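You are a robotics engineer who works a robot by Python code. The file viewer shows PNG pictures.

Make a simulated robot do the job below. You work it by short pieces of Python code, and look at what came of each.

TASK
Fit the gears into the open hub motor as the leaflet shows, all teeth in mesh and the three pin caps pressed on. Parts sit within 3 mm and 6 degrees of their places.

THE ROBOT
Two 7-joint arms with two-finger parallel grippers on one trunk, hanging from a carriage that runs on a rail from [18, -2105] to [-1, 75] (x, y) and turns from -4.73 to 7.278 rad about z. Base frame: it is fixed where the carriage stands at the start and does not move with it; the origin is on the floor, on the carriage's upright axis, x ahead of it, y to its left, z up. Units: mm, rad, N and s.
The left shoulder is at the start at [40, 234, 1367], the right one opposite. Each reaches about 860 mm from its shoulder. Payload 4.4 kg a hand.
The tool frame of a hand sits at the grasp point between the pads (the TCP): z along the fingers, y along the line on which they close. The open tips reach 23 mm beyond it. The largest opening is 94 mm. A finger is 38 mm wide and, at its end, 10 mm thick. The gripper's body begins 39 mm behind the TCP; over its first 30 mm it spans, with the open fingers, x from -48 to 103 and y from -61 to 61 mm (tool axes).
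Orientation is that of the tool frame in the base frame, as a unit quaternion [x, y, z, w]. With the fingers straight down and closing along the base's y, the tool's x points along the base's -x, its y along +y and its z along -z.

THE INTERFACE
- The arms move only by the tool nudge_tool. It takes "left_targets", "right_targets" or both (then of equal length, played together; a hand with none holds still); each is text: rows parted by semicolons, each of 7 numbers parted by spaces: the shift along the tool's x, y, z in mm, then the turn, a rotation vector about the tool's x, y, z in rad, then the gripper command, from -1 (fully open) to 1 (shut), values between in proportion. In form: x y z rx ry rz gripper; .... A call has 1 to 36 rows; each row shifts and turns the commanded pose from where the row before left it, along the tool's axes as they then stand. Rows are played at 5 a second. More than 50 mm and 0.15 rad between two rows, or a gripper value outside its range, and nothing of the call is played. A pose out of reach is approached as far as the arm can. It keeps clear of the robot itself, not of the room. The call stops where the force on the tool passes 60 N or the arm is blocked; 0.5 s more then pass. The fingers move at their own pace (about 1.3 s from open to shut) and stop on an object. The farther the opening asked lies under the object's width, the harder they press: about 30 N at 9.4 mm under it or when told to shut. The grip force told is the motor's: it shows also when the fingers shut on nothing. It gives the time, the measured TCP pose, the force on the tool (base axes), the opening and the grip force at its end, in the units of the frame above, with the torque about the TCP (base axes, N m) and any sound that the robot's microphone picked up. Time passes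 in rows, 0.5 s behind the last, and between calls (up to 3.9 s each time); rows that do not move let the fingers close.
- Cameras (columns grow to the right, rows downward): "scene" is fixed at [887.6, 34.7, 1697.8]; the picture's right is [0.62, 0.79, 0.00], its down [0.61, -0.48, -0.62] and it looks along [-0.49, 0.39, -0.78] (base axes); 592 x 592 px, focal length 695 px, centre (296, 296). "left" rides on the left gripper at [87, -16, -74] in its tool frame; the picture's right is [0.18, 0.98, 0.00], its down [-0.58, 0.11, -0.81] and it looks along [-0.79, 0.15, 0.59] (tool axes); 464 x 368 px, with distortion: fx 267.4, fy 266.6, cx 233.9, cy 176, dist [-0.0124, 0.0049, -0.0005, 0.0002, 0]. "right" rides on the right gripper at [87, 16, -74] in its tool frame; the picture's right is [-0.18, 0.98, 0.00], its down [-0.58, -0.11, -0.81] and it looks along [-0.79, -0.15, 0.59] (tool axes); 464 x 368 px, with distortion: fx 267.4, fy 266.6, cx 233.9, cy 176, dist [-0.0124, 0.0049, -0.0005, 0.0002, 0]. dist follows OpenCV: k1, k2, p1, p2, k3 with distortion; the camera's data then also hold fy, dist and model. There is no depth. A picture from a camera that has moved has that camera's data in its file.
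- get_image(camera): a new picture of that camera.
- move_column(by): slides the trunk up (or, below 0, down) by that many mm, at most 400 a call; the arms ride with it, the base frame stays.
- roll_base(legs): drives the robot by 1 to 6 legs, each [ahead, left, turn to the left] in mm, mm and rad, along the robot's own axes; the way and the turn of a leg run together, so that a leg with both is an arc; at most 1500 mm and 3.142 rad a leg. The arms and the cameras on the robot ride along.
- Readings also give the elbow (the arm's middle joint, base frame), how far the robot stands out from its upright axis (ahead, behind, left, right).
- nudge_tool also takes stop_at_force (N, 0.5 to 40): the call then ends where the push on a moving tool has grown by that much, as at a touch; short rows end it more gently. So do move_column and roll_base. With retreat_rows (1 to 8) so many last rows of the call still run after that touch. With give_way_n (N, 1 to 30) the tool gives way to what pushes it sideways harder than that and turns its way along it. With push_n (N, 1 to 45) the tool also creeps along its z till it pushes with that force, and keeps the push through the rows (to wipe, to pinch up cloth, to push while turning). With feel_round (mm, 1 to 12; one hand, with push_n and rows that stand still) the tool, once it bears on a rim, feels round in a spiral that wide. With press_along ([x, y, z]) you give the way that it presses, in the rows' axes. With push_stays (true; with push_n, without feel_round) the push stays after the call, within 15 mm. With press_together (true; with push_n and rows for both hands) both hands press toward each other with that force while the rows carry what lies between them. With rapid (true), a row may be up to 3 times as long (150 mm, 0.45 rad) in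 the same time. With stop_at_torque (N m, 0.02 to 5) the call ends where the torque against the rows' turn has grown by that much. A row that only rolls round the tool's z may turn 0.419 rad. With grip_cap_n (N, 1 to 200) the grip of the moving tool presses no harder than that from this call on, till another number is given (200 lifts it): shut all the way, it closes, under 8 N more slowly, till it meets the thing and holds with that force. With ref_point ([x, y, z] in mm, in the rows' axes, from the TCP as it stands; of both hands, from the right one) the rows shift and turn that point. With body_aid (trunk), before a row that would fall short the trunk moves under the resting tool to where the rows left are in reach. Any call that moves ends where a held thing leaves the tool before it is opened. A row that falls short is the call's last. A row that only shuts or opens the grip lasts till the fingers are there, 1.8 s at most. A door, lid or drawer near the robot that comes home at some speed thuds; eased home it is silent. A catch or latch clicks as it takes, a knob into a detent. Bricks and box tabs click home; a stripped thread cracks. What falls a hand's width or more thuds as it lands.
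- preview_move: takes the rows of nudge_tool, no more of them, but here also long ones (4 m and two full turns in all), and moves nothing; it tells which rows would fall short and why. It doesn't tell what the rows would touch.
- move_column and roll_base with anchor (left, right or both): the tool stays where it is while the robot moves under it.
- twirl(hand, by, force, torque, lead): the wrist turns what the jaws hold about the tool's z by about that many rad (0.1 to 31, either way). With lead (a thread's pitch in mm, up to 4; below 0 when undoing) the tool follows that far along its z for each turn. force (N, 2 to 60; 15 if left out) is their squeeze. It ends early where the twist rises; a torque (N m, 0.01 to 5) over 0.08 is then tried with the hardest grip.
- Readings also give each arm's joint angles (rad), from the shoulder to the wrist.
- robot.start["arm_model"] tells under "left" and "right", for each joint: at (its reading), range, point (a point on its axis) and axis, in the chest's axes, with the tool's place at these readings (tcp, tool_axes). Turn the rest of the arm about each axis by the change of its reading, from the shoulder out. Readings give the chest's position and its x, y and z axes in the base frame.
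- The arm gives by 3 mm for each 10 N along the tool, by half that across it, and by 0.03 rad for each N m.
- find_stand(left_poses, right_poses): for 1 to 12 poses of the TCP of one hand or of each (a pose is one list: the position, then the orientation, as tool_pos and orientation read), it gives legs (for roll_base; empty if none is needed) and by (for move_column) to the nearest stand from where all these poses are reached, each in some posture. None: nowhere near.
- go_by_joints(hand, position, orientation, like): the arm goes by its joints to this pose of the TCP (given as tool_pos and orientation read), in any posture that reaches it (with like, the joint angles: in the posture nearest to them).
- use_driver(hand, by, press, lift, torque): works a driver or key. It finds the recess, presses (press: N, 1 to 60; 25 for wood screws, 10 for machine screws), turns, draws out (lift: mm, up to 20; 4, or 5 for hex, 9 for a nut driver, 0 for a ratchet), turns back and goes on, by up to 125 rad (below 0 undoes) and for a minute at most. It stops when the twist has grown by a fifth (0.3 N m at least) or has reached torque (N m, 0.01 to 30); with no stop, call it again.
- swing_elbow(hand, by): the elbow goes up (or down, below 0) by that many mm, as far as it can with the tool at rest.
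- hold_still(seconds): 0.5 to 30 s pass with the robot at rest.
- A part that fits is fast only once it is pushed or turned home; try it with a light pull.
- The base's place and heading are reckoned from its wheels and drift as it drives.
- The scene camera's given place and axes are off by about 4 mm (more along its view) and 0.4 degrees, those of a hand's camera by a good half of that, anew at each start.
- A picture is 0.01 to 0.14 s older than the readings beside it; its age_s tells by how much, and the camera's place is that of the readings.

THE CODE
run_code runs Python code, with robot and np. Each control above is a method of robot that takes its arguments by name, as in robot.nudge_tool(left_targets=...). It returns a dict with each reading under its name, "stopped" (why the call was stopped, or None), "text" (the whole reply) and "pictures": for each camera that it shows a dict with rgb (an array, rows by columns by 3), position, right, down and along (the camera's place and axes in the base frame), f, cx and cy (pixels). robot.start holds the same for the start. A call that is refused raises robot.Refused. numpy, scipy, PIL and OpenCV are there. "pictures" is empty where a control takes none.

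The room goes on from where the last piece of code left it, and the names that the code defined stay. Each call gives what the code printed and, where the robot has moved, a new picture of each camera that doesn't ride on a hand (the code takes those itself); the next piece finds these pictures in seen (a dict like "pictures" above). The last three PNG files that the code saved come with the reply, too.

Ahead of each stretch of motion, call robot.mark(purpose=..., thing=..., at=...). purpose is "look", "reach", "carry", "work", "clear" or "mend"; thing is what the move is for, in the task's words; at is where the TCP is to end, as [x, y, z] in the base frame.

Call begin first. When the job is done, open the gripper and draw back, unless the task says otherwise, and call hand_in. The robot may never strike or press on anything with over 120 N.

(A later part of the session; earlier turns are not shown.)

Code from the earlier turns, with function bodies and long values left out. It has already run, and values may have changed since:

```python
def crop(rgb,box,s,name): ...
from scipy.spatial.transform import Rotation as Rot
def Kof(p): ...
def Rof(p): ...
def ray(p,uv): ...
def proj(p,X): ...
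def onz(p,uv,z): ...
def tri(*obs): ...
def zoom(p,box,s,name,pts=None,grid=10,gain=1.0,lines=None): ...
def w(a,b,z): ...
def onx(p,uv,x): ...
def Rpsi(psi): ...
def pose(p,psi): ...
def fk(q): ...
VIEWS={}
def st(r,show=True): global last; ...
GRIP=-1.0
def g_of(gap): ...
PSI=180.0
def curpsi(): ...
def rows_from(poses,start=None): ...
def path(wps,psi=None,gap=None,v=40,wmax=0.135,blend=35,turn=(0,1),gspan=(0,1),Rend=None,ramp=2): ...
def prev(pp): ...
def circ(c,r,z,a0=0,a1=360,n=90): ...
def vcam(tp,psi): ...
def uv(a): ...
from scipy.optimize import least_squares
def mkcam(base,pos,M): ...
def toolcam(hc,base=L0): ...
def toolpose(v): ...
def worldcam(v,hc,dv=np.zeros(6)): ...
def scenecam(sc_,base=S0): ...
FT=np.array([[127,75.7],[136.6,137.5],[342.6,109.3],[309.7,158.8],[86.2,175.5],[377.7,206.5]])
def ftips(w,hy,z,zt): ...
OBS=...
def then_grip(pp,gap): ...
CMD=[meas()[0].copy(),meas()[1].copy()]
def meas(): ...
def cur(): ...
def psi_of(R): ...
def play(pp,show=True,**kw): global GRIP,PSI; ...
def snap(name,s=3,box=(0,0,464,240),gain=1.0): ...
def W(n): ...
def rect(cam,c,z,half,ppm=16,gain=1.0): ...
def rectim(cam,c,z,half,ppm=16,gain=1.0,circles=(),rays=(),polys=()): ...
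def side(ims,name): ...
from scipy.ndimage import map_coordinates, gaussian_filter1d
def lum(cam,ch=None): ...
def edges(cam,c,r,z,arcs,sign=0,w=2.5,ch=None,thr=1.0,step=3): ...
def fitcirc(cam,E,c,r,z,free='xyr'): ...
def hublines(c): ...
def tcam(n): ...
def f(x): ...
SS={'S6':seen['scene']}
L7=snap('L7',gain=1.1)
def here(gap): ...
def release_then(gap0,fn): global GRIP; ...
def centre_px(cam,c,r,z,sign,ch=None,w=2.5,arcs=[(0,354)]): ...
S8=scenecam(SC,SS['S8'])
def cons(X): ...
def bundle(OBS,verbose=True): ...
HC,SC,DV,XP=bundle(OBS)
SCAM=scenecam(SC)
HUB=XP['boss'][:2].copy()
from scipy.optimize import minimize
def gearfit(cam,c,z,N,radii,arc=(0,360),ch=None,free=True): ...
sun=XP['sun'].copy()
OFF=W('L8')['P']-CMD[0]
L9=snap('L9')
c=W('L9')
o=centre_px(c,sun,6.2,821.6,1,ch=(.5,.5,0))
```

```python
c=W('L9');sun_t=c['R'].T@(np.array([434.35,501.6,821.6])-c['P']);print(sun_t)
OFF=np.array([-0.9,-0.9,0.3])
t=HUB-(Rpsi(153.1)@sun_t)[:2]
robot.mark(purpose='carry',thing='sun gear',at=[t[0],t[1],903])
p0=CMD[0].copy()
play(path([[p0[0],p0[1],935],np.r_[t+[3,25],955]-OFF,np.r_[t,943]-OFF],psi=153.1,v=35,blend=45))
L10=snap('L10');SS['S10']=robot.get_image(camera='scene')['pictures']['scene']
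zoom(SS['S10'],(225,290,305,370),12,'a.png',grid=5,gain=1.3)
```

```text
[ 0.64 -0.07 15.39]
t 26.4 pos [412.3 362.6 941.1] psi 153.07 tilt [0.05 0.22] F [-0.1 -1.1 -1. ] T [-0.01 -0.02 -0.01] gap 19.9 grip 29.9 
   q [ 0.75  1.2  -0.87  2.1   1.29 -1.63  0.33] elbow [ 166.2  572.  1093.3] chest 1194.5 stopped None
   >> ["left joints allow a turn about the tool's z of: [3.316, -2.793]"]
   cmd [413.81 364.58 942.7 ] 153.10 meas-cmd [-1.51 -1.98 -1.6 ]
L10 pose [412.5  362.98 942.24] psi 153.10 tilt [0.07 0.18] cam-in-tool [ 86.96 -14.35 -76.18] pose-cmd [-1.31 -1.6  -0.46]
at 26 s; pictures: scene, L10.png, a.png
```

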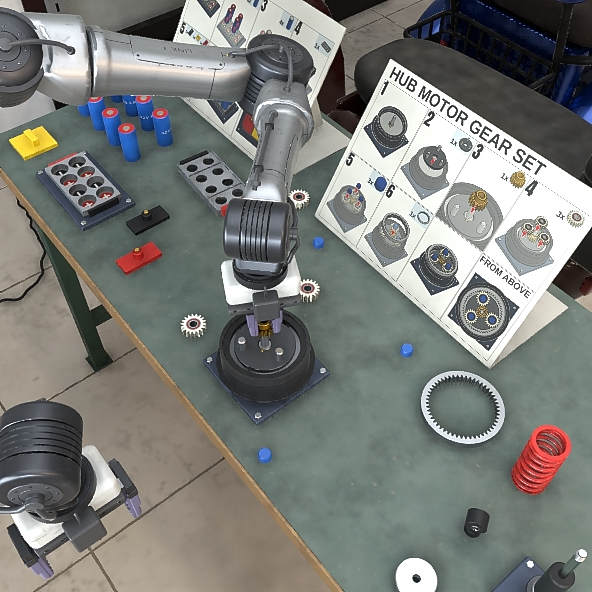

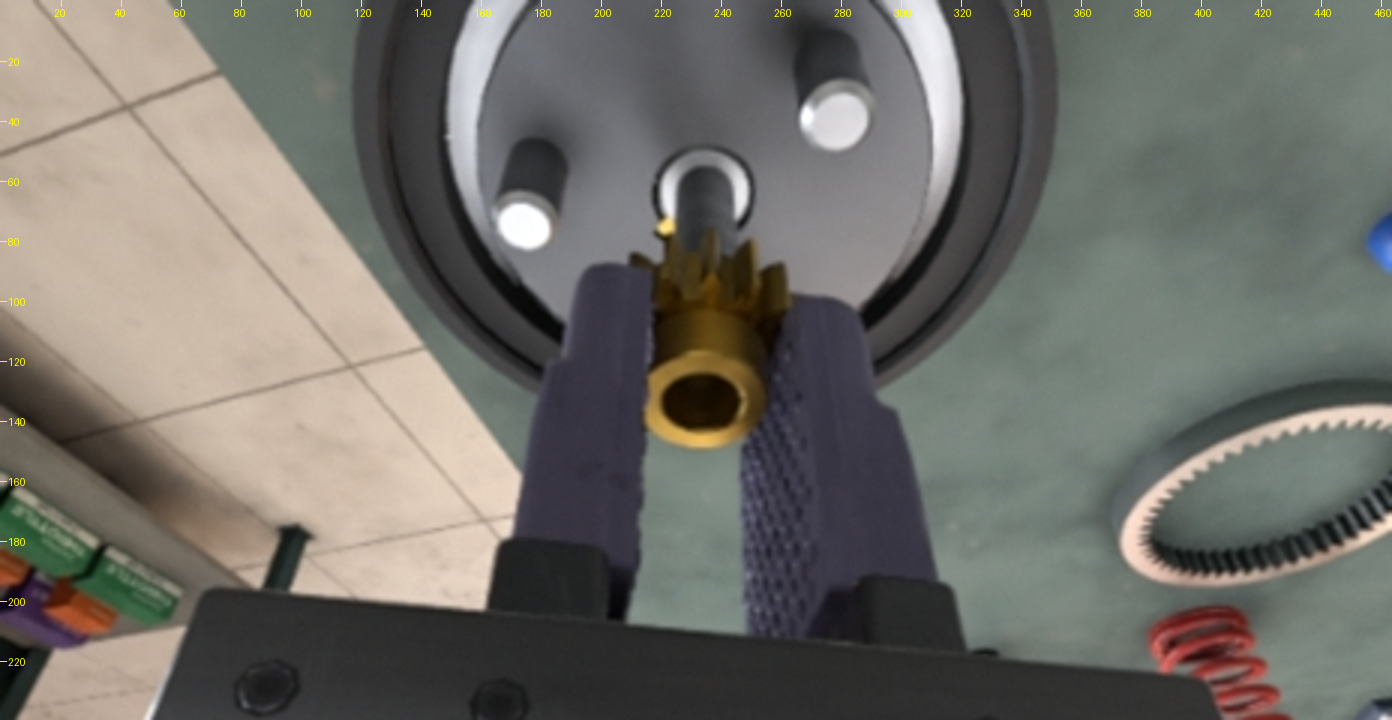

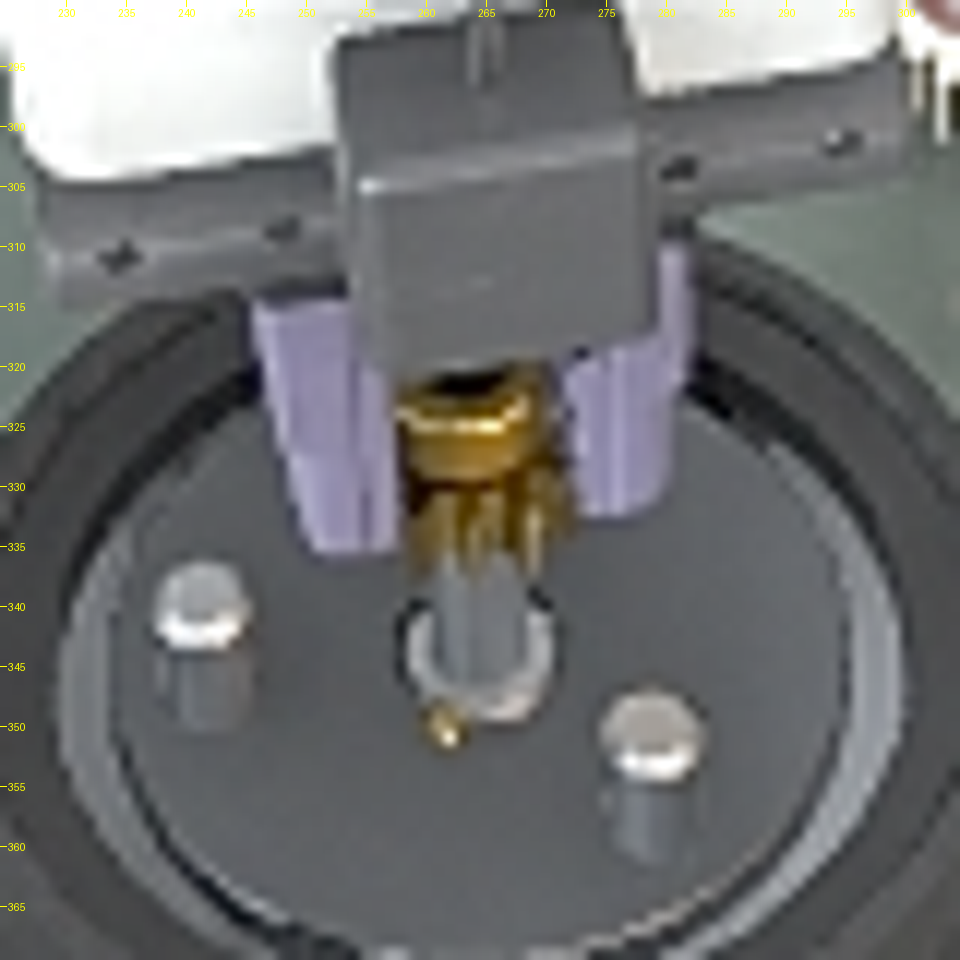

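```python
def locate(n,pts,circs=()):
    "pose of view n from known points [(X,uv)] and circles [(edge px,c,r,z)]"
    v=VIEWS[n]
    def f(d,rep=False):
        c=worldcam(v,HC,d);r=[d[:3]/0.7,d[3:]/0.001]
        if pts:
            e=proj(c,[p[0] for p in pts])-np.array([p[1] for p in pts]);r.append(e.ravel()/.2)
            if rep: print(' res',e.round(2).tolist())
        for E,cc_,rr,z in circs:
            e=np.linalg.norm(onz(c,E,z)[:,:2]-cc_[:2],axis=1)-rr;r.append(e/.12*min(1,np.sqrt(6/len(E))))
            if rep: print(' circ',rr,len(E),np.median(e).round(2),np.median(np.abs(e)).round(2))
        return np.concatenate(r)
    s=least_squares(f,np.zeros(6),x_scale=[1,1,1,.002,.002,.002],loss='soft_l1');f(s.x,True);DV[n]=s.x
    c=W(n);print(n,'dv',s.x[:3],np.degrees(s.x[3:]),'true',c['P'],'true-cmd',c['P']-v['cmd'][0]);return c
c=W('L10');pts=[]
for k in('P1','P2'):
    o=centre_px(c,XP[k],5,XP[k][2],-1);print(k,o);pts.append((XP[k],o[0]))
o=centre_px(c,HUB,10.2,866.7,1,arcs=[(30,250)],w=1.5);print(o)
o=centre_px(c,HUB,9,866.5,-1,arcs=[(30,250)],w=2);print(o);pts.append((XP['boss'],o[0]))
c=locate('L10',pts)
E=edges(c,HUB,66.3,871,[(10,80),(240,305)],sign=1);print('rim',fitcirc(c,E,HUB,66.3,871,'rz'),fitcirc(c,E,HUB,66.3,871))
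print('sun bottom',c['P']+c['R']@(sun_t+[0,0,20.6]),HUB)
zoom(c,(150,0,320,155),7,'a.png',pts=[p[1] for p in pts],lines=[proj(c,circ(XP[k],5,887.45)) for k in('P1','P2')]+[proj(c,circ(HUB,9,866.5))])
```

```text
P1 (array([279.14,  40.38]), array([394.47, 391.58,   4.58, 887.45]), 0.04, 53)
P2 (array([174.27,  75.11]), array([397.35, 334.23,   4.6 , 887.49]), 0.051, 60)
(array([234.32,  64.43]), array([412.53, 363.84,  10.64, 866.7 ]), 0.067, 37)
(array([234.42,  64.15]), array([412.49, 363.92,   8.99, 866.5 ]), 0.047, 37)
 res [[-0.13, -0.03], [0.07, 0.27], [0.05, -0.23]]
L10 dv [ 0.31 -0.17 -0.56] [-0.01  0.01  0.02] true [412.82 362.81 941.68] true-cmd [-1.   -1.77 -1.02]
rim (array([412.31, 363.91,  66.09, 871.35]), 0.043, 42) (array([412.52, 363.89,  66.25, 871.  ]), 0.035, 42)
sun bottom [412.26 363.15 905.7 ] [412.31 363.91]
at 26 s; pictures: a.png
```

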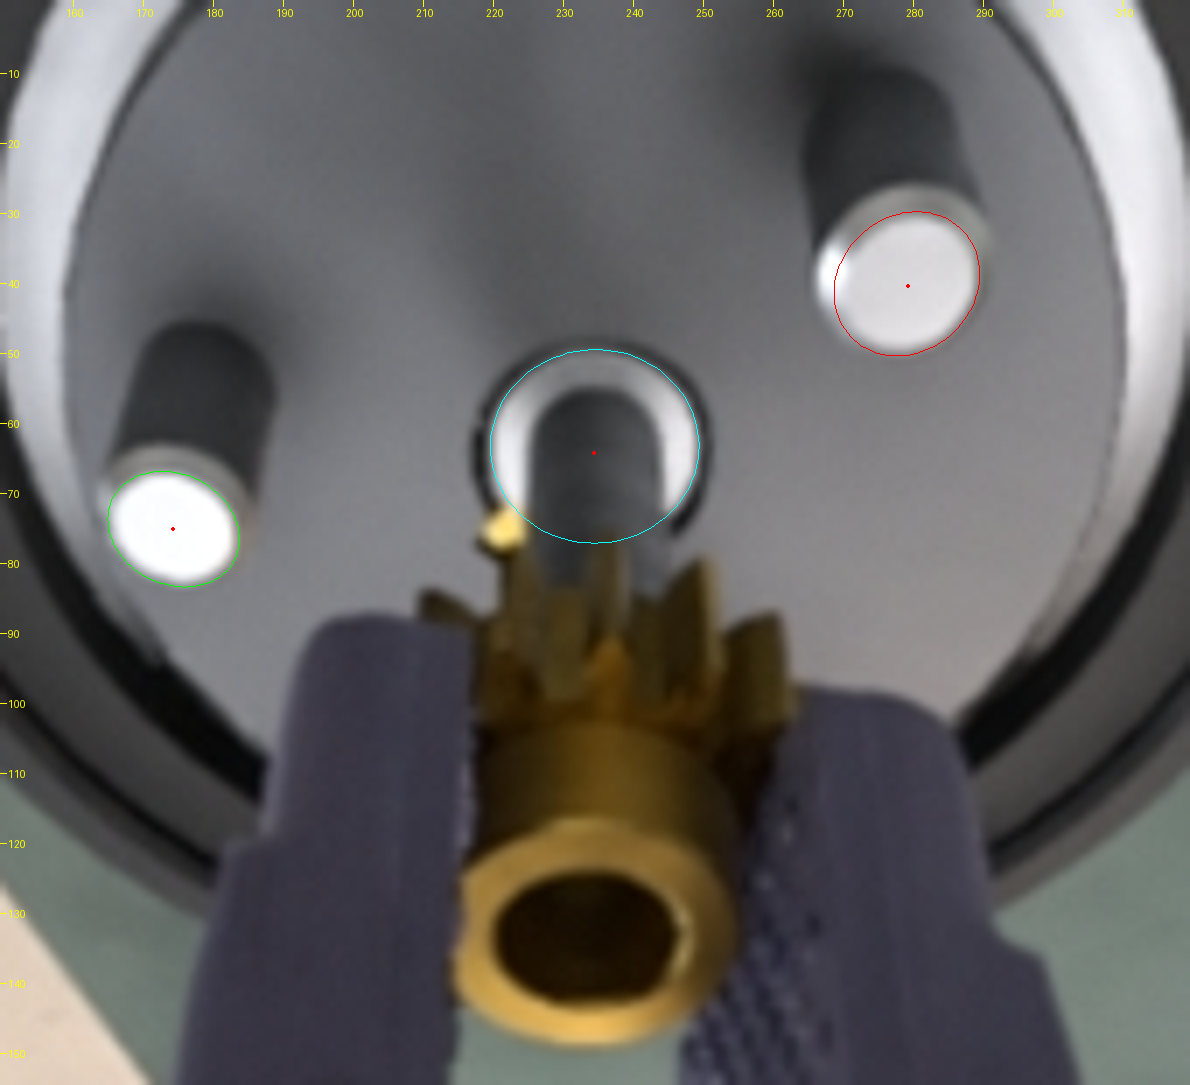

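```python
robot.mark(purpose='work',thing='sun gear',at=[412.9,363.6,903])
p0=CMD[0]+[0.05,0.75,0];R1=CMD[1]
poses=[(p0-[0,0,d],R1,GRIP) for d in (1.5,3,5,7.5,11,16,21,26,31,35,38,40,42)]
play((poses,PSI),stop_at_force=12)
L11=snap('L11')
```

```text
t 29.8 pos [413.1 363.  904.5] psi 153.07 tilt [0.14 0.08] F [-0.4 -0.2 -0.2] T [-0.01  0.02 -0.01] gap 19.9 grip 30.0 
   q [ 0.69  1.18 -0.9   2.06  1.23 -1.56  0.31] elbow [ 160.7  573.  1079.4] chest 1194.4 stopped stopped in row 13 (left hand): the force on the tool changed by as much as was asked; the commanded pose now lies on the row's line, as far along as the tool got
   >> ["left joints allow a turn about the tool's z of: [3.316, -2.793]", "stopped in row 13 (left hand): the force on the tool changed by as much as was asked; the commanded pose now lies on the row's line, as far along as the tool got"]
   cmd [413.86 365.33 900.7 ] 153.10 meas-cmd [-0.76 -2.33  3.8 ]
L11 pose [412.79 363.81 905.5 ] psi 153.09 tilt [0.11 0.07] cam-in-tool [ 88.12 -14.02 -76.06] pose-cmd [-1.07 -1.52  4.8 ]
at 30 s; pictures: scene, L11.png
```

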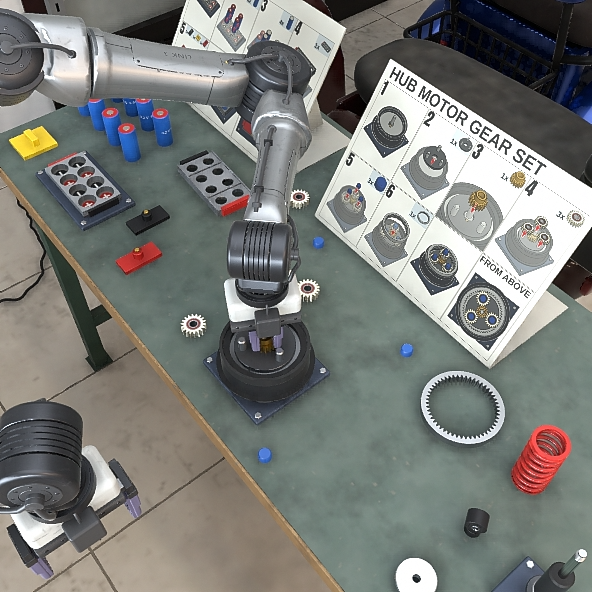

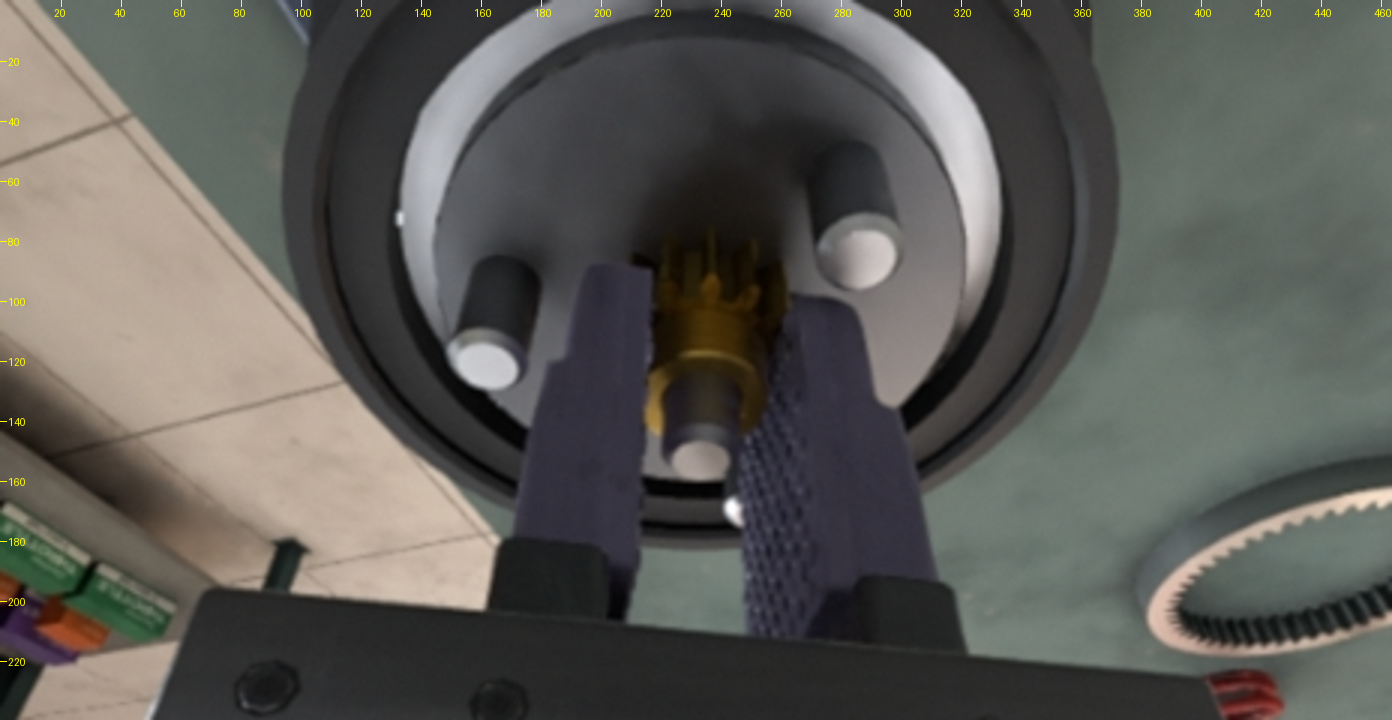

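```python
S8=scenecam(SC,SS['S8'])
PL={}
for k,u in (('planet1',(192.7,323.3)),('planet2',(307,287.6)),('planet3',(298.4,196.2))):
    c0=onz(SCAM,u,812);o=centre_px(SCAM,c0,11,812,1,ch=(0,.5,.5));g=gearfit(SCAM,o[1],812,18,[17.5,18,18.5,19],(50,230),free=False)
    print(k,o[1],g);PL[k]=(o[1][:2],g[1])
CAP={k:onz(SCAM,u,809) for k,u in (('cap1',(264.2,453.4)),('cap2',(406.5,348.2)),('cap3',(318.3,239.6)))};print(CAP)
print('leaflet',onz(SCAM,(314.5,215.5),801),onz(SCAM,(279,182.5),801))
side([rectim(SCAM,PL[k][0],812,26,9,circles=[20],rays=[PL[k][1]+20*i for i in range(18)]) for k in PL],'a.png')
```

```text
planet1 [280.44 319.3   11.2  812.  ] (array([280.44, 319.3 ]), np.float64(11.83), np.float64(36.6))
planet2 [334.57 507.76  11.3  812.  ] (array([334.57, 507.76]), np.float64(0.94), np.float64(34.6))
planet3 [154.5  631.9   11.23 812.  ] (array([154.5, 631.9]), np.float64(7.41), np.float64(24.7))
{'cap1': array([527.62, 276.01, 809.  ]), 'cap2': array([521.3, 555.1, 809. ]), 'cap3': array([259.39, 593.21, 809.  ])}
leaflet [202.93 630.91 801.  ] [ 92.9  633.44 801.  ]
at 30 s; pictures: a.png
```

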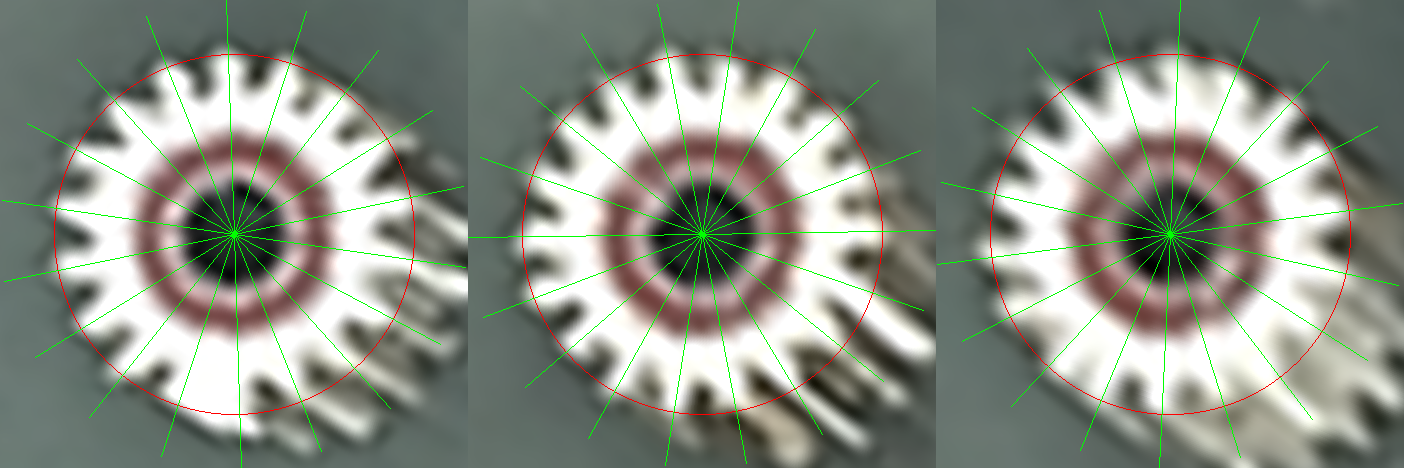

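```python
CMD[0]=np.array([413.86,365.33,905.7]);OFF=np.array([-0.9,-1.3,-0.4])
robot.mark(purpose='clear',thing='sun gear',at=[413,364,940])
play(here(27),show=False)
p0=CMD[0].copy();t=PL['planet2'][0]
robot.mark(purpose='reach',thing='first planet gear',at=[t[0],t[1],827])
pp=path([p0+[0,0,45],np.r_[t+[8,-15],935]-OFF,np.r_[t,862]-OFF],psi=140.9,gap=56,turn=(0.2,1),gspan=(0.15,.9),v=35,blend=25)
prev(pp);play(pp)
L12=snap('L12')
def planet_fit(n,c0,z):
    c=W(n);o=centre_px(c,c0,11.2,z,1,ch=(0,.5,.5),w=3.5);ps=psi_of(c['R'])
    g=gearfit(c,o[1],z,18,[17.5,18,18.5,19],(ps+130,ps+250),free=False);g2=gearfit(c,o[1],z,18,[17.5,18,18.5,19],(ps-50,ps+70),free=False)
    print(n,o,'phase far/near',g[1:],g2[1:]);return c,o,g
c,o,g=planet_fit('L12',t,812)
side([rectim(c,o[1],812,26,16,circles=[6.2,11.2,20],rays=[g[1]+20*i for i in range(18)])],'a.png')
```

```text
10 rows; every row is in reach
t 33.0 pos [334.8 508.6 863. ] psi 140.74 tilt [ 0.36 -0.01] F [-0.6  0.7  0.4] T [ 0.02  0.   -0.03] gap 55.0 grip 0.0 
   q [ 0.45  1.58 -0.98  1.98  1.34 -1.08 -0.22] elbow [  62.5  607.8 1178.9] chest 1194.5 stopped None
   >> ["left joints allow a turn about the tool's z of: [2.793, -3.142]"]
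   cmd [335.47 509.06 862.4 ] 140.90 meas-cmd [-0.67 -0.46  0.6 ]
L12 pose [334.47 508.85 863.22] psi 140.76 tilt [ 0.34 -0.02] cam-in-tool [ 87.68 -15.24 -74.5 ] pose-cmd [-1.   -0.21  0.82]
L12 (array([231.41,  88.54]), array([333.89, 508.08,  10.4 , 812.  ]), 0.054, 60) phase far/near (np.float64(0.81), np.float64(32.0)) (np.float64(0.48), np.float64(36.7))
at 33 s; pictures: scene, L12.png, a.png
```

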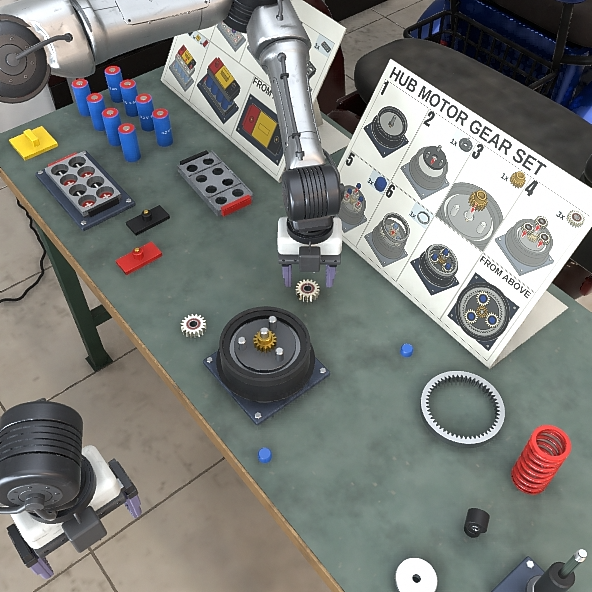

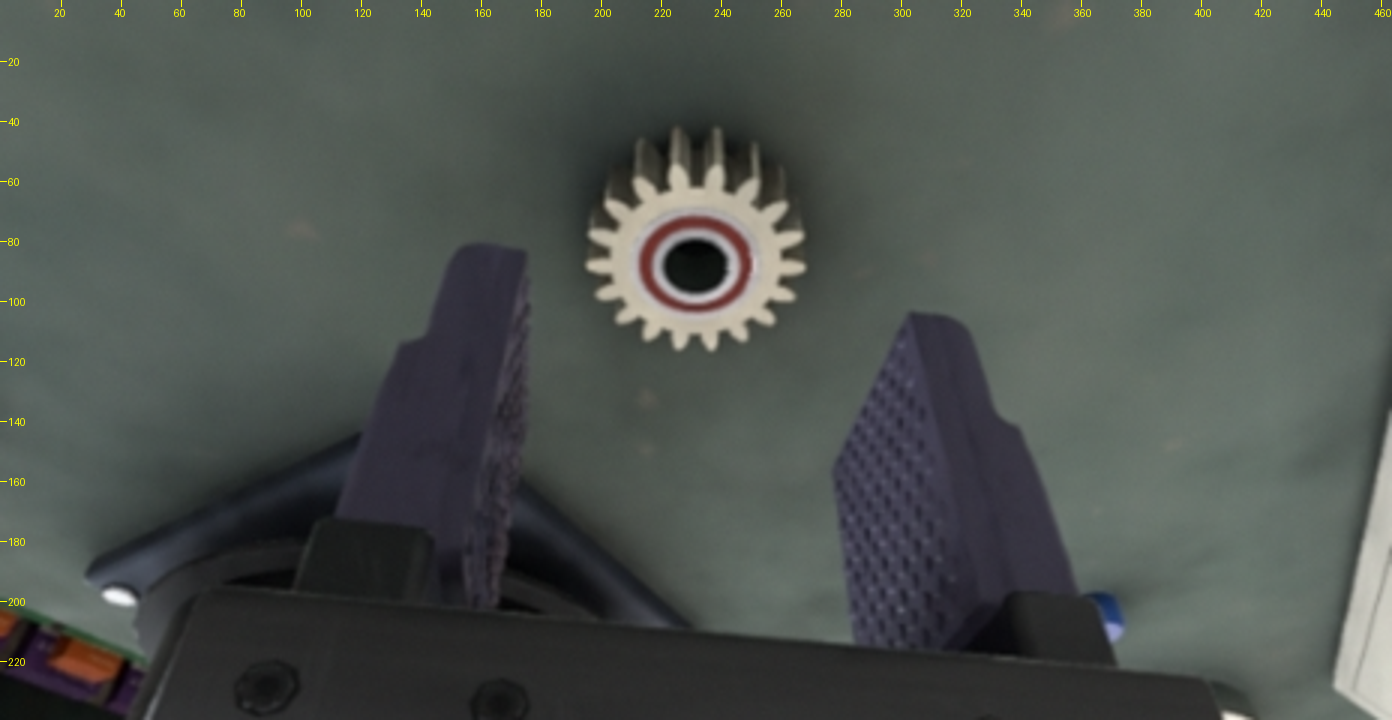

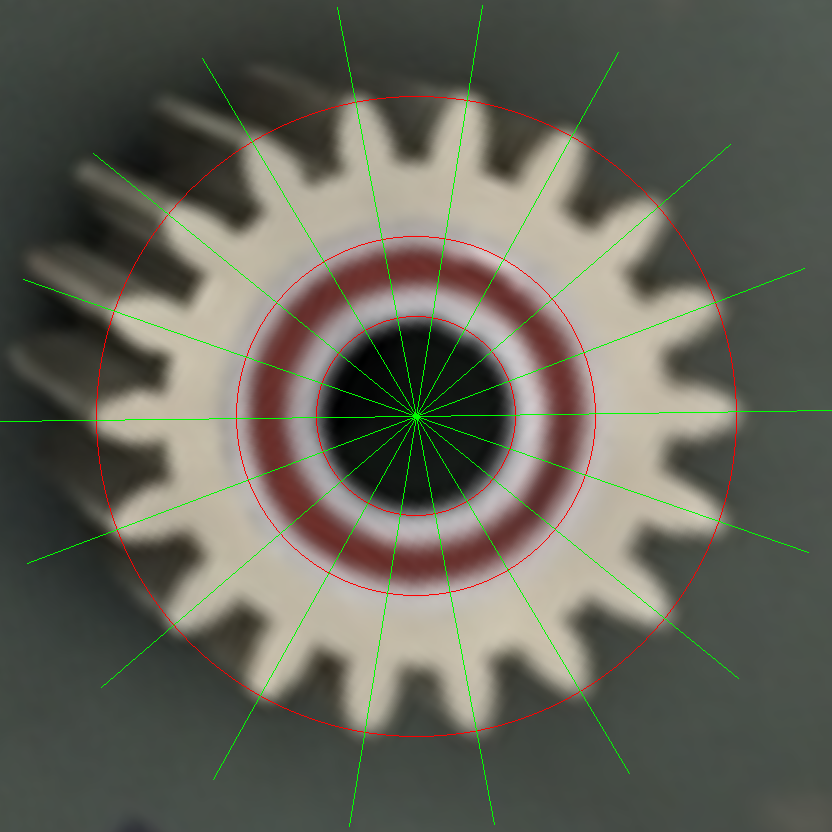

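```python
SS['S12']=seen['scene'];S12=scenecam(SC,SS['S12'])
print('sun phase',gearfit(S12,HUB,880,15,[14.5,15,15.5,16],(-150,66),(1,0,-1),free=False))
OFF=np.array([-1.0,-0.3,0.4])
robot.mark(purpose='reach',thing='first planet gear',at=[334.1,508,827])
play(then_grip(path([np.array([334.1,508,845])-OFF,np.array([334.1,508,827])-OFF],psi=140.8,gap=50,v=16),0))
L13=snap('L13')
c,o,g=planet_fit('L13',[334.1,508],812)
side([rectim(c,o[1],812,26,16,circles=[6.2,10.4,20],rays=[g[1]+20*i for i in range(18)]),rectim(S12,HUB,880,26,16,circles=[17],rays=[3.06,123.06,243.06])],'a.png')
```

```text
sun phase (array([412.31, 363.91]), np.float64(15.36), np.float64(3.9))
t 35.3 pos [334.  507.5 824.8] psi 140.99 tilt [ 0.22 -0.08] F [ 0.4 -0.9  0.4] T [-0.03  0.01  0.02] gap 38.0 grip 30.0 
   q [ 0.42  1.52 -1.01  1.93  1.28 -1.04 -0.21] elbow [  77.1  606.9 1159.4] chest 1194.5 stopped None
   >> ["left joints allow a turn about the tool's z of: [2.793, -3.142]"]
   cmd [335.1 508.3 826.6] 140.80 meas-cmd [-1.1 -0.8 -1.8]
L13 pose [333.9  507.21 825.42] psi 140.92 tilt [ 0.27 -0.04] cam-in-tool [ 86.77 -15.72 -75.15] pose-cmd [-1.2  -1.09 -1.18]
L13 (array([234.03, 135.7 ]), array([332.56, 508.25,  10.36, 812.  ]), 0.011, 60) phase far/near (np.float64(0.74), np.float64(19.2)) (np.float64(0.49), np.float64(15.7))
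at 35 s; pictures: scene, L13.png, a.png
```

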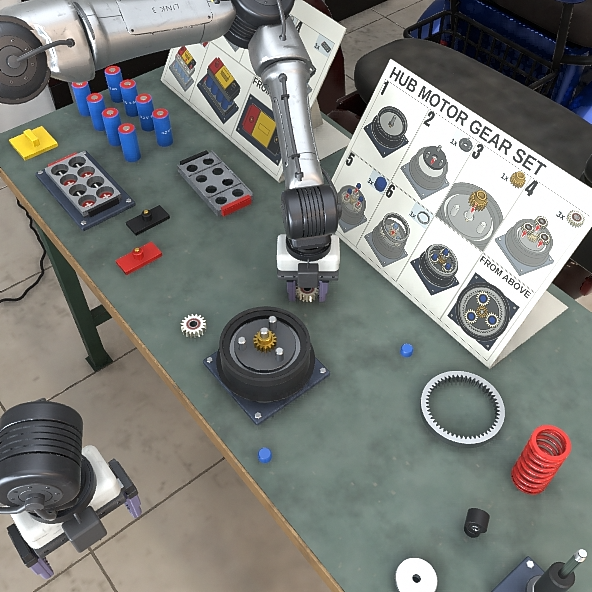

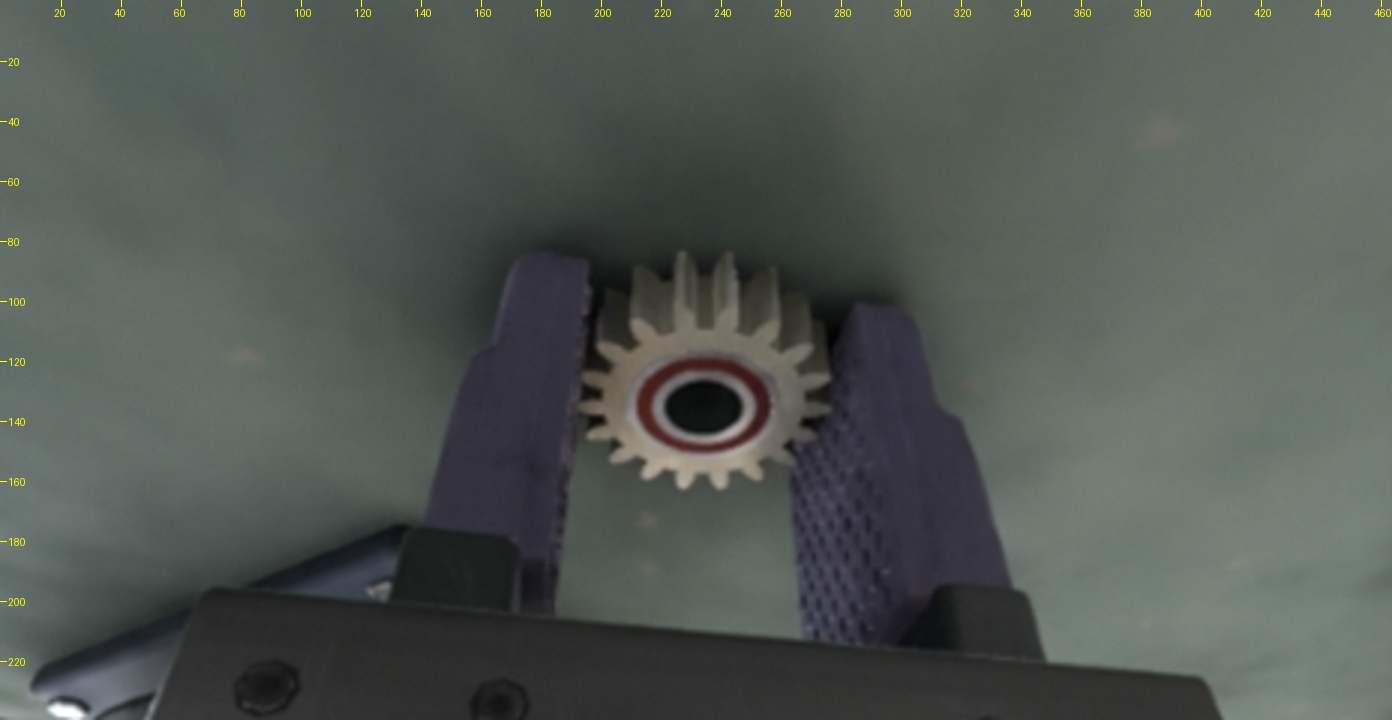

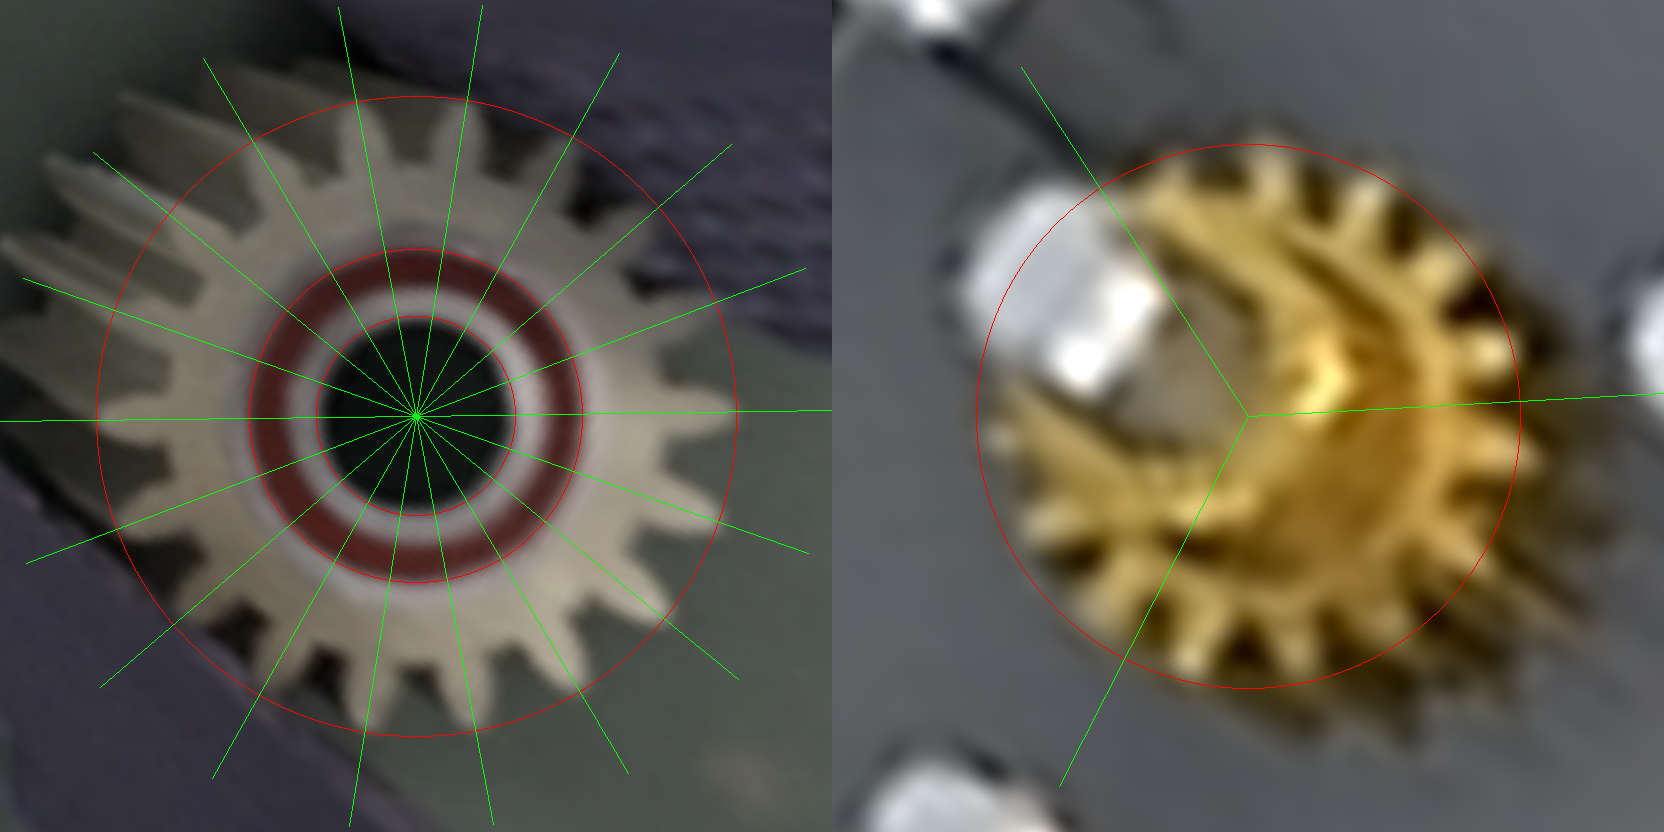

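```python
def blob(v,u,rad=12,frac=.5):
    G=lum(v);x0,y0=int(u[0]),int(u[1]);xs=slice(max(0,x0-rad),x0+rad+1);ys=slice(max(0,y0-rad),y0+rad+1)
    g=G[ys,xs];lo=np.percentile(g,30);hi=np.percentile(g,97);w=np.clip((g-lo)/(hi-lo)*2.5-.75,0,1)
    Y,X=np.mgrid[ys,xs];return (float((w*X[:w.shape[0],:w.shape[1]]).sum()/w.sum()),float((w*Y[:w.shape[0],:w.shape[1]]).sum()/w.sum()))
print(blob(L12,(39,198)),blob(L13,(22,236)),blob(L9,(131.5,182)),proj(W('L12'),XP['b4']),proj(W('L13'),XP['b4']),proj(W('L9'),XP['b3']))
side([zoom(L12,(25,188,55,208),14,'a.png',grid=5),zoom(L13,(7,226,37,246),14,'a.png',grid=5),zoom(L9,(116,172,146,192),14,'a.png',grid=5)],'a.png')
for n in('L12','L13'):
    c=W(n);o=centre_px(c,[333.3,508],10.4,812,1,ch=(0,.5,.5));o2=centre_px(c,[333.3,508],8.1,812,-1,ch=(0,.5,.5),w=1.5);print(n,o[1],o2[1],(o[1][2]+o2[1][2])/2)
```

```text
(39.10275992898192, 198.80328851224203) (21.48939849768977, 236.94212058080922) (131.31540839501724, 182.5427326117597) [[139.92 154.35]] [[130.16 199.33]] [[131.66 182.87]]
L12 [333.89 508.08  10.4  812.  ] [333.99 508.09   8.11 812.  ] 9.257644398910974
L13 [332.56 508.25  10.36 812.  ] [332.64 508.27   8.02 812.  ] 9.19071627547017
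at 35 s; pictures: a.png
```

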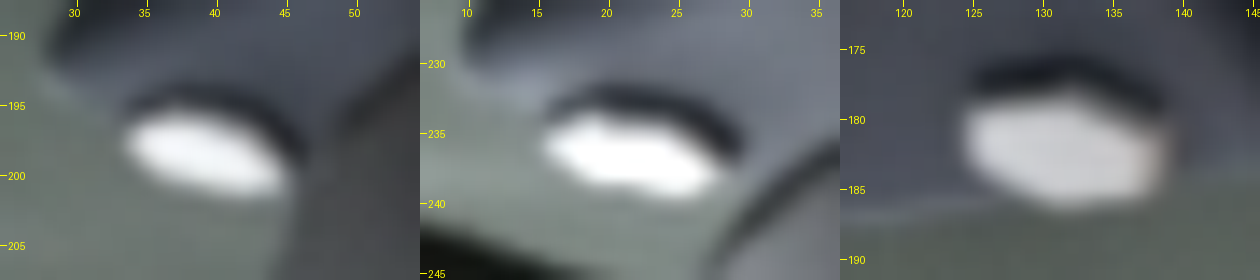

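```python
FL=np.diag([-1.,1,-1])
def planet_in_tool(n):
    c=tcam(n);z=-14.;x=[0,0]
    for it in range(3):
        o=centre_px(c,x,10.4,z,1,ch=(0,.5,.5),w=3.5 if it==0 else 2);o2=centre_px(c,o[1],8.1,z,-1,ch=(0,.5,.5),w=1.5)
        m=(o[1]+o2[1])/2;X=c['position']+(np.array([m[0],m[1],z])-c['position'])*9.25/m[2];x,z=X[:2],X[2]
    ph=[gearfit(c,x,z,18,[17.5,18,18.5,19],a,free=False)[1] for a in((-50,50),(130,250))]
    ph=[(p+10)%20-10 for p in ph];print(n,'planet in tool',FL@X,'phase',ph,o[2],o2[2]);return FL@X,float(np.mean(ph))
pl_t,ph=planet_in_tool('L13')
PIN={k:XP[k].copy() for k in('P0','P1','P2')}
psi=123.1-ph;t=PIN['P1'][:2]-(Rpsi(psi)@pl_t)[:2];zt=887.5+pl_t[2]+12+4
OFF=np.array([-1.0,-1.3,-0.7])
robot.mark(purpose='carry',thing='first planet gear',at=[t[0],t[1],894])
p0=CMD[0].copy()
play(path([[p0[0],p0[1],915],np.r_[t+[-10,22],938]-OFF,np.r_[t,zt]-OFF],psi=psi,v=35,blend=45))
L14=snap('L14')
planet_in_tool('L14')
```

```text
L13 planet in tool [ 0.99  0.11 14.16] phase [np.float64(-0.10999999999999943), np.float64(-0.33999999999999986)] 0.001 0.05
t 37.5 pos [394.8 389.6 918.5] psi 123.13 tilt [-0.1   0.05] F [-0.2 -0.1 -0.6] T [-0.02  0.01  0.01] gap 38.0 grip 30.3 
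   q [ 0.66  1.29 -0.88  2.1   1.28 -1.52 -0.25] elbow [ 136.6  584.2 1105.1] chest 1195.3 stopped None
   >> ["left joints allow a turn about the tool's z of: [2.793, -3.491]"]
   cmd [395.89 391.74 918.36] 123.32 meas-cmd [-1.09 -2.14  0.14]
L14 pose [393.99 390.14 918.81] psi 123.11 tilt [-0.05  0.07] cam-in-tool [ 88.76 -16.03 -74.53] pose-cmd [-1.9  -1.6   0.45]
L14 planet in tool [ 0.88  0.14 14.26] phase [np.float64(-0.8900000000000006), np.float64(-0.35999999999999943)] 0.009 0.009
at 38 s; pictures: scene, L14.png
```

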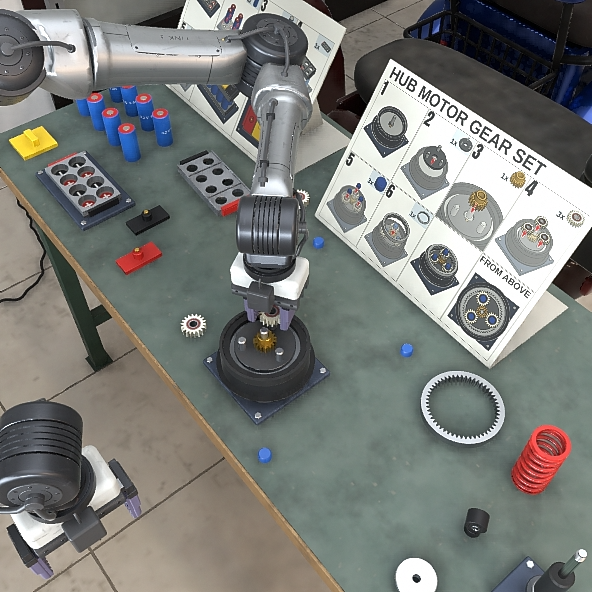

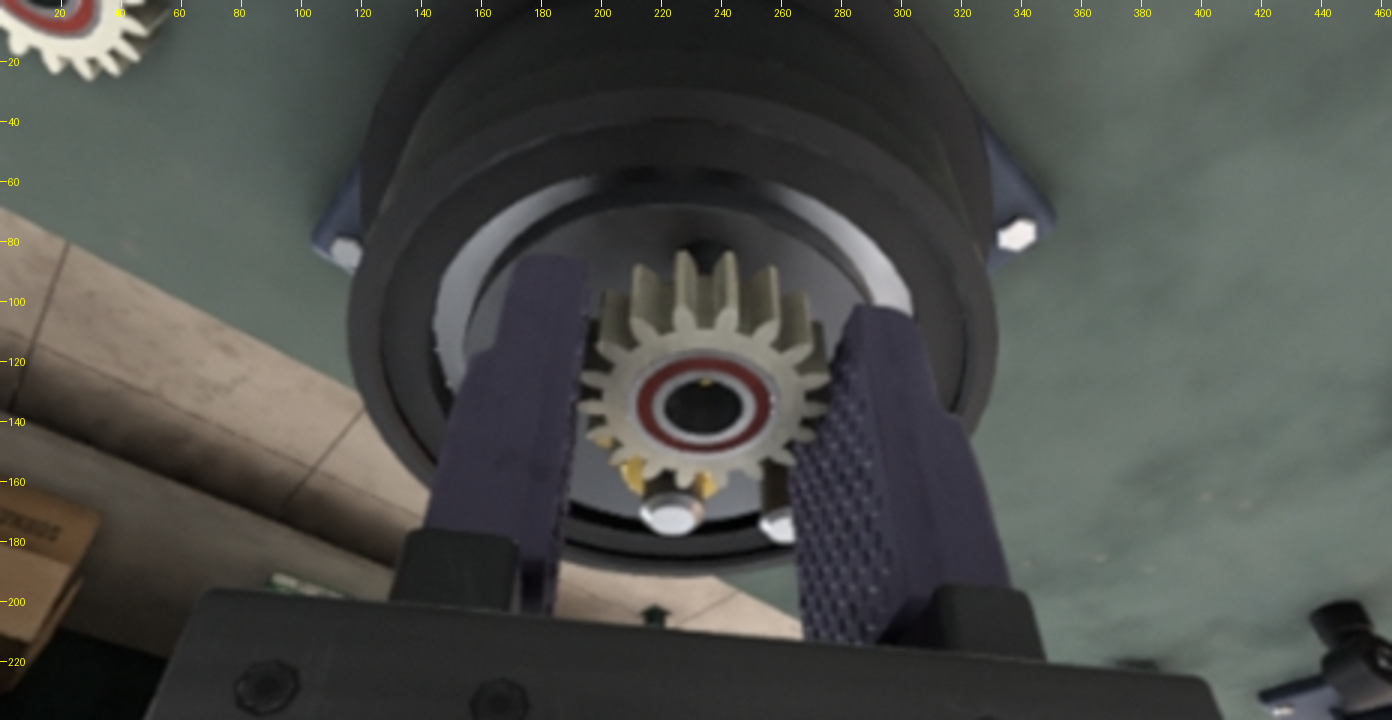

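```python
RIM=(66.1,871.35)
c=W('L7');E=edges(c,HUB,*RIM,[(-40,-15),(8,45),(95,120),(262,285)],sign=1);print('rim L7',fitcirc(c,E,HUB,*RIM,'rz'),fitcirc(c,E,HUB,*RIM))
c=W('L14')
o=centre_px(c,HUB,4.5,901.74,-1,arcs=[(200,420)]);print(o)
b=blob(L14,(338.5,77.5));print(b,proj(c,XP['b3']))
E=edges(c,HUB,*RIM,[(212,265),(293,335),(20,52)],sign=1);print('rim',fitcirc(c,E,HUB,*RIM))
c=locate('L14',[(XP['shaft'],o[0]),(XP['b3'],b)],[(E,HUB,*RIM)])
pl_t=np.array([0.93,0.12,14.2])
bot=c['P']+c['R']@(pl_t+[0,0,12]);print('planet bottom',bot,'pin',PIN['P1'],PIN['P1']-bot)
zoom(c,(100,20,360,200),5,'a.png',gain=1.5,pts=E,lines=[proj(c,circ(PIN['P1'],6,867.5)),proj(c,circ(PIN['P0'],4.6,887.45)),proj(c,circ(HUB,4.5,901.74))])
```

```text
rim L7 (array([412.31, 363.91,  66.13, 871.89]), 0.184, 26) (array([412.88, 364.17,  66.49, 871.35]), 0.12, 26)
(array([223.4 , 172.81]), array([411.8 , 363.26,   4.78, 901.74]), 0.083, 34)
(338.74837399166665, 78.21707257808838) [[339.95  77.73]]
rim (array([412.29, 362.98,  66.46, 871.35]), 0.054, 33)
 res [[0.2, 0.65], [0.43, 0.01]]
 circ 66.1 33 0.01 0.08
L14 dv [ 0.53  0.45 -0.56] [0.04 0.02 0.01] true [394.52 390.59 918.25] true-cmd [-1.38 -1.15 -0.11]
planet bottom [394.07 391.49 892.05] pin [394.44 391.33 887.45] [ 0.37 -0.16 -4.6 ]
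at 38 s; pictures: a.png
```

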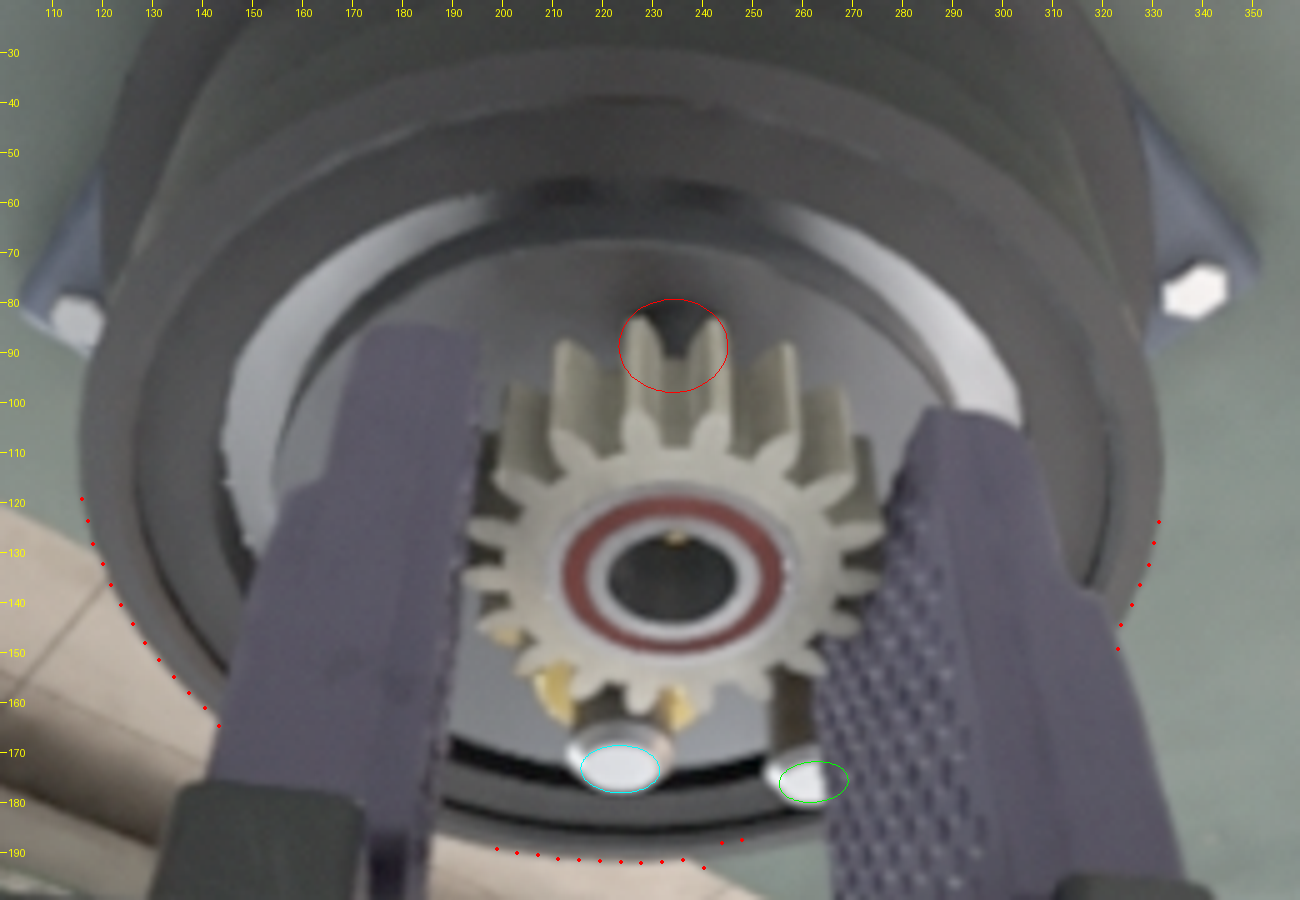

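```python
robot.mark(purpose='work',thing='first planet gear',at=[394.9,390.4,894])
p0=CMD[0]+[0.4,-0.15,0];R1=Rpsi(123.55)
poses=[(p0-[0,0,d],R1,GRIP) for d in (2,4,6,8.5,11,13,15.5,19,22,24.5,26.5,28)]
play((poses,123.55),stop_at_force=12)
L15=snap('L15')
```

```text
t 40.9 pos [395.5 390.4 893.5] psi 123.54 tilt [ 0.15 -0.21] F [0.1 0.  1. ] T [0.01 0.   0.  ] gap 38.0 grip 29.8 
   q [ 0.62  1.27 -0.9   2.07  1.23 -1.47 -0.25] elbow [ 135.7  585.4 1095.7] chest 1195.2 stopped stopped in row 12 (left hand): the force on the tool changed by as much as was asked; the commanded pose now lies on the row's line, as far along as the tool got
   >> ["left joints allow a turn about the tool's z of: [2.793, -3.316]", "stopped in row 12 (left hand): the force on the tool changed by as much as was asked; the commanded pose now lies on the row's line, as far along as the tool got"]
   cmd [396.29 391.59 890.36] 123.55 meas-cmd [-0.79 -1.19  3.14]
L15 pose [394.83 391.36 893.4 ] psi 123.58 tilt [ 0.1  -0.08] cam-in-tool [ 88.88 -15.48 -74.2 ] pose-cmd [-1.47 -0.23  3.04]
at 41 s; pictures: scene, L15.png
```

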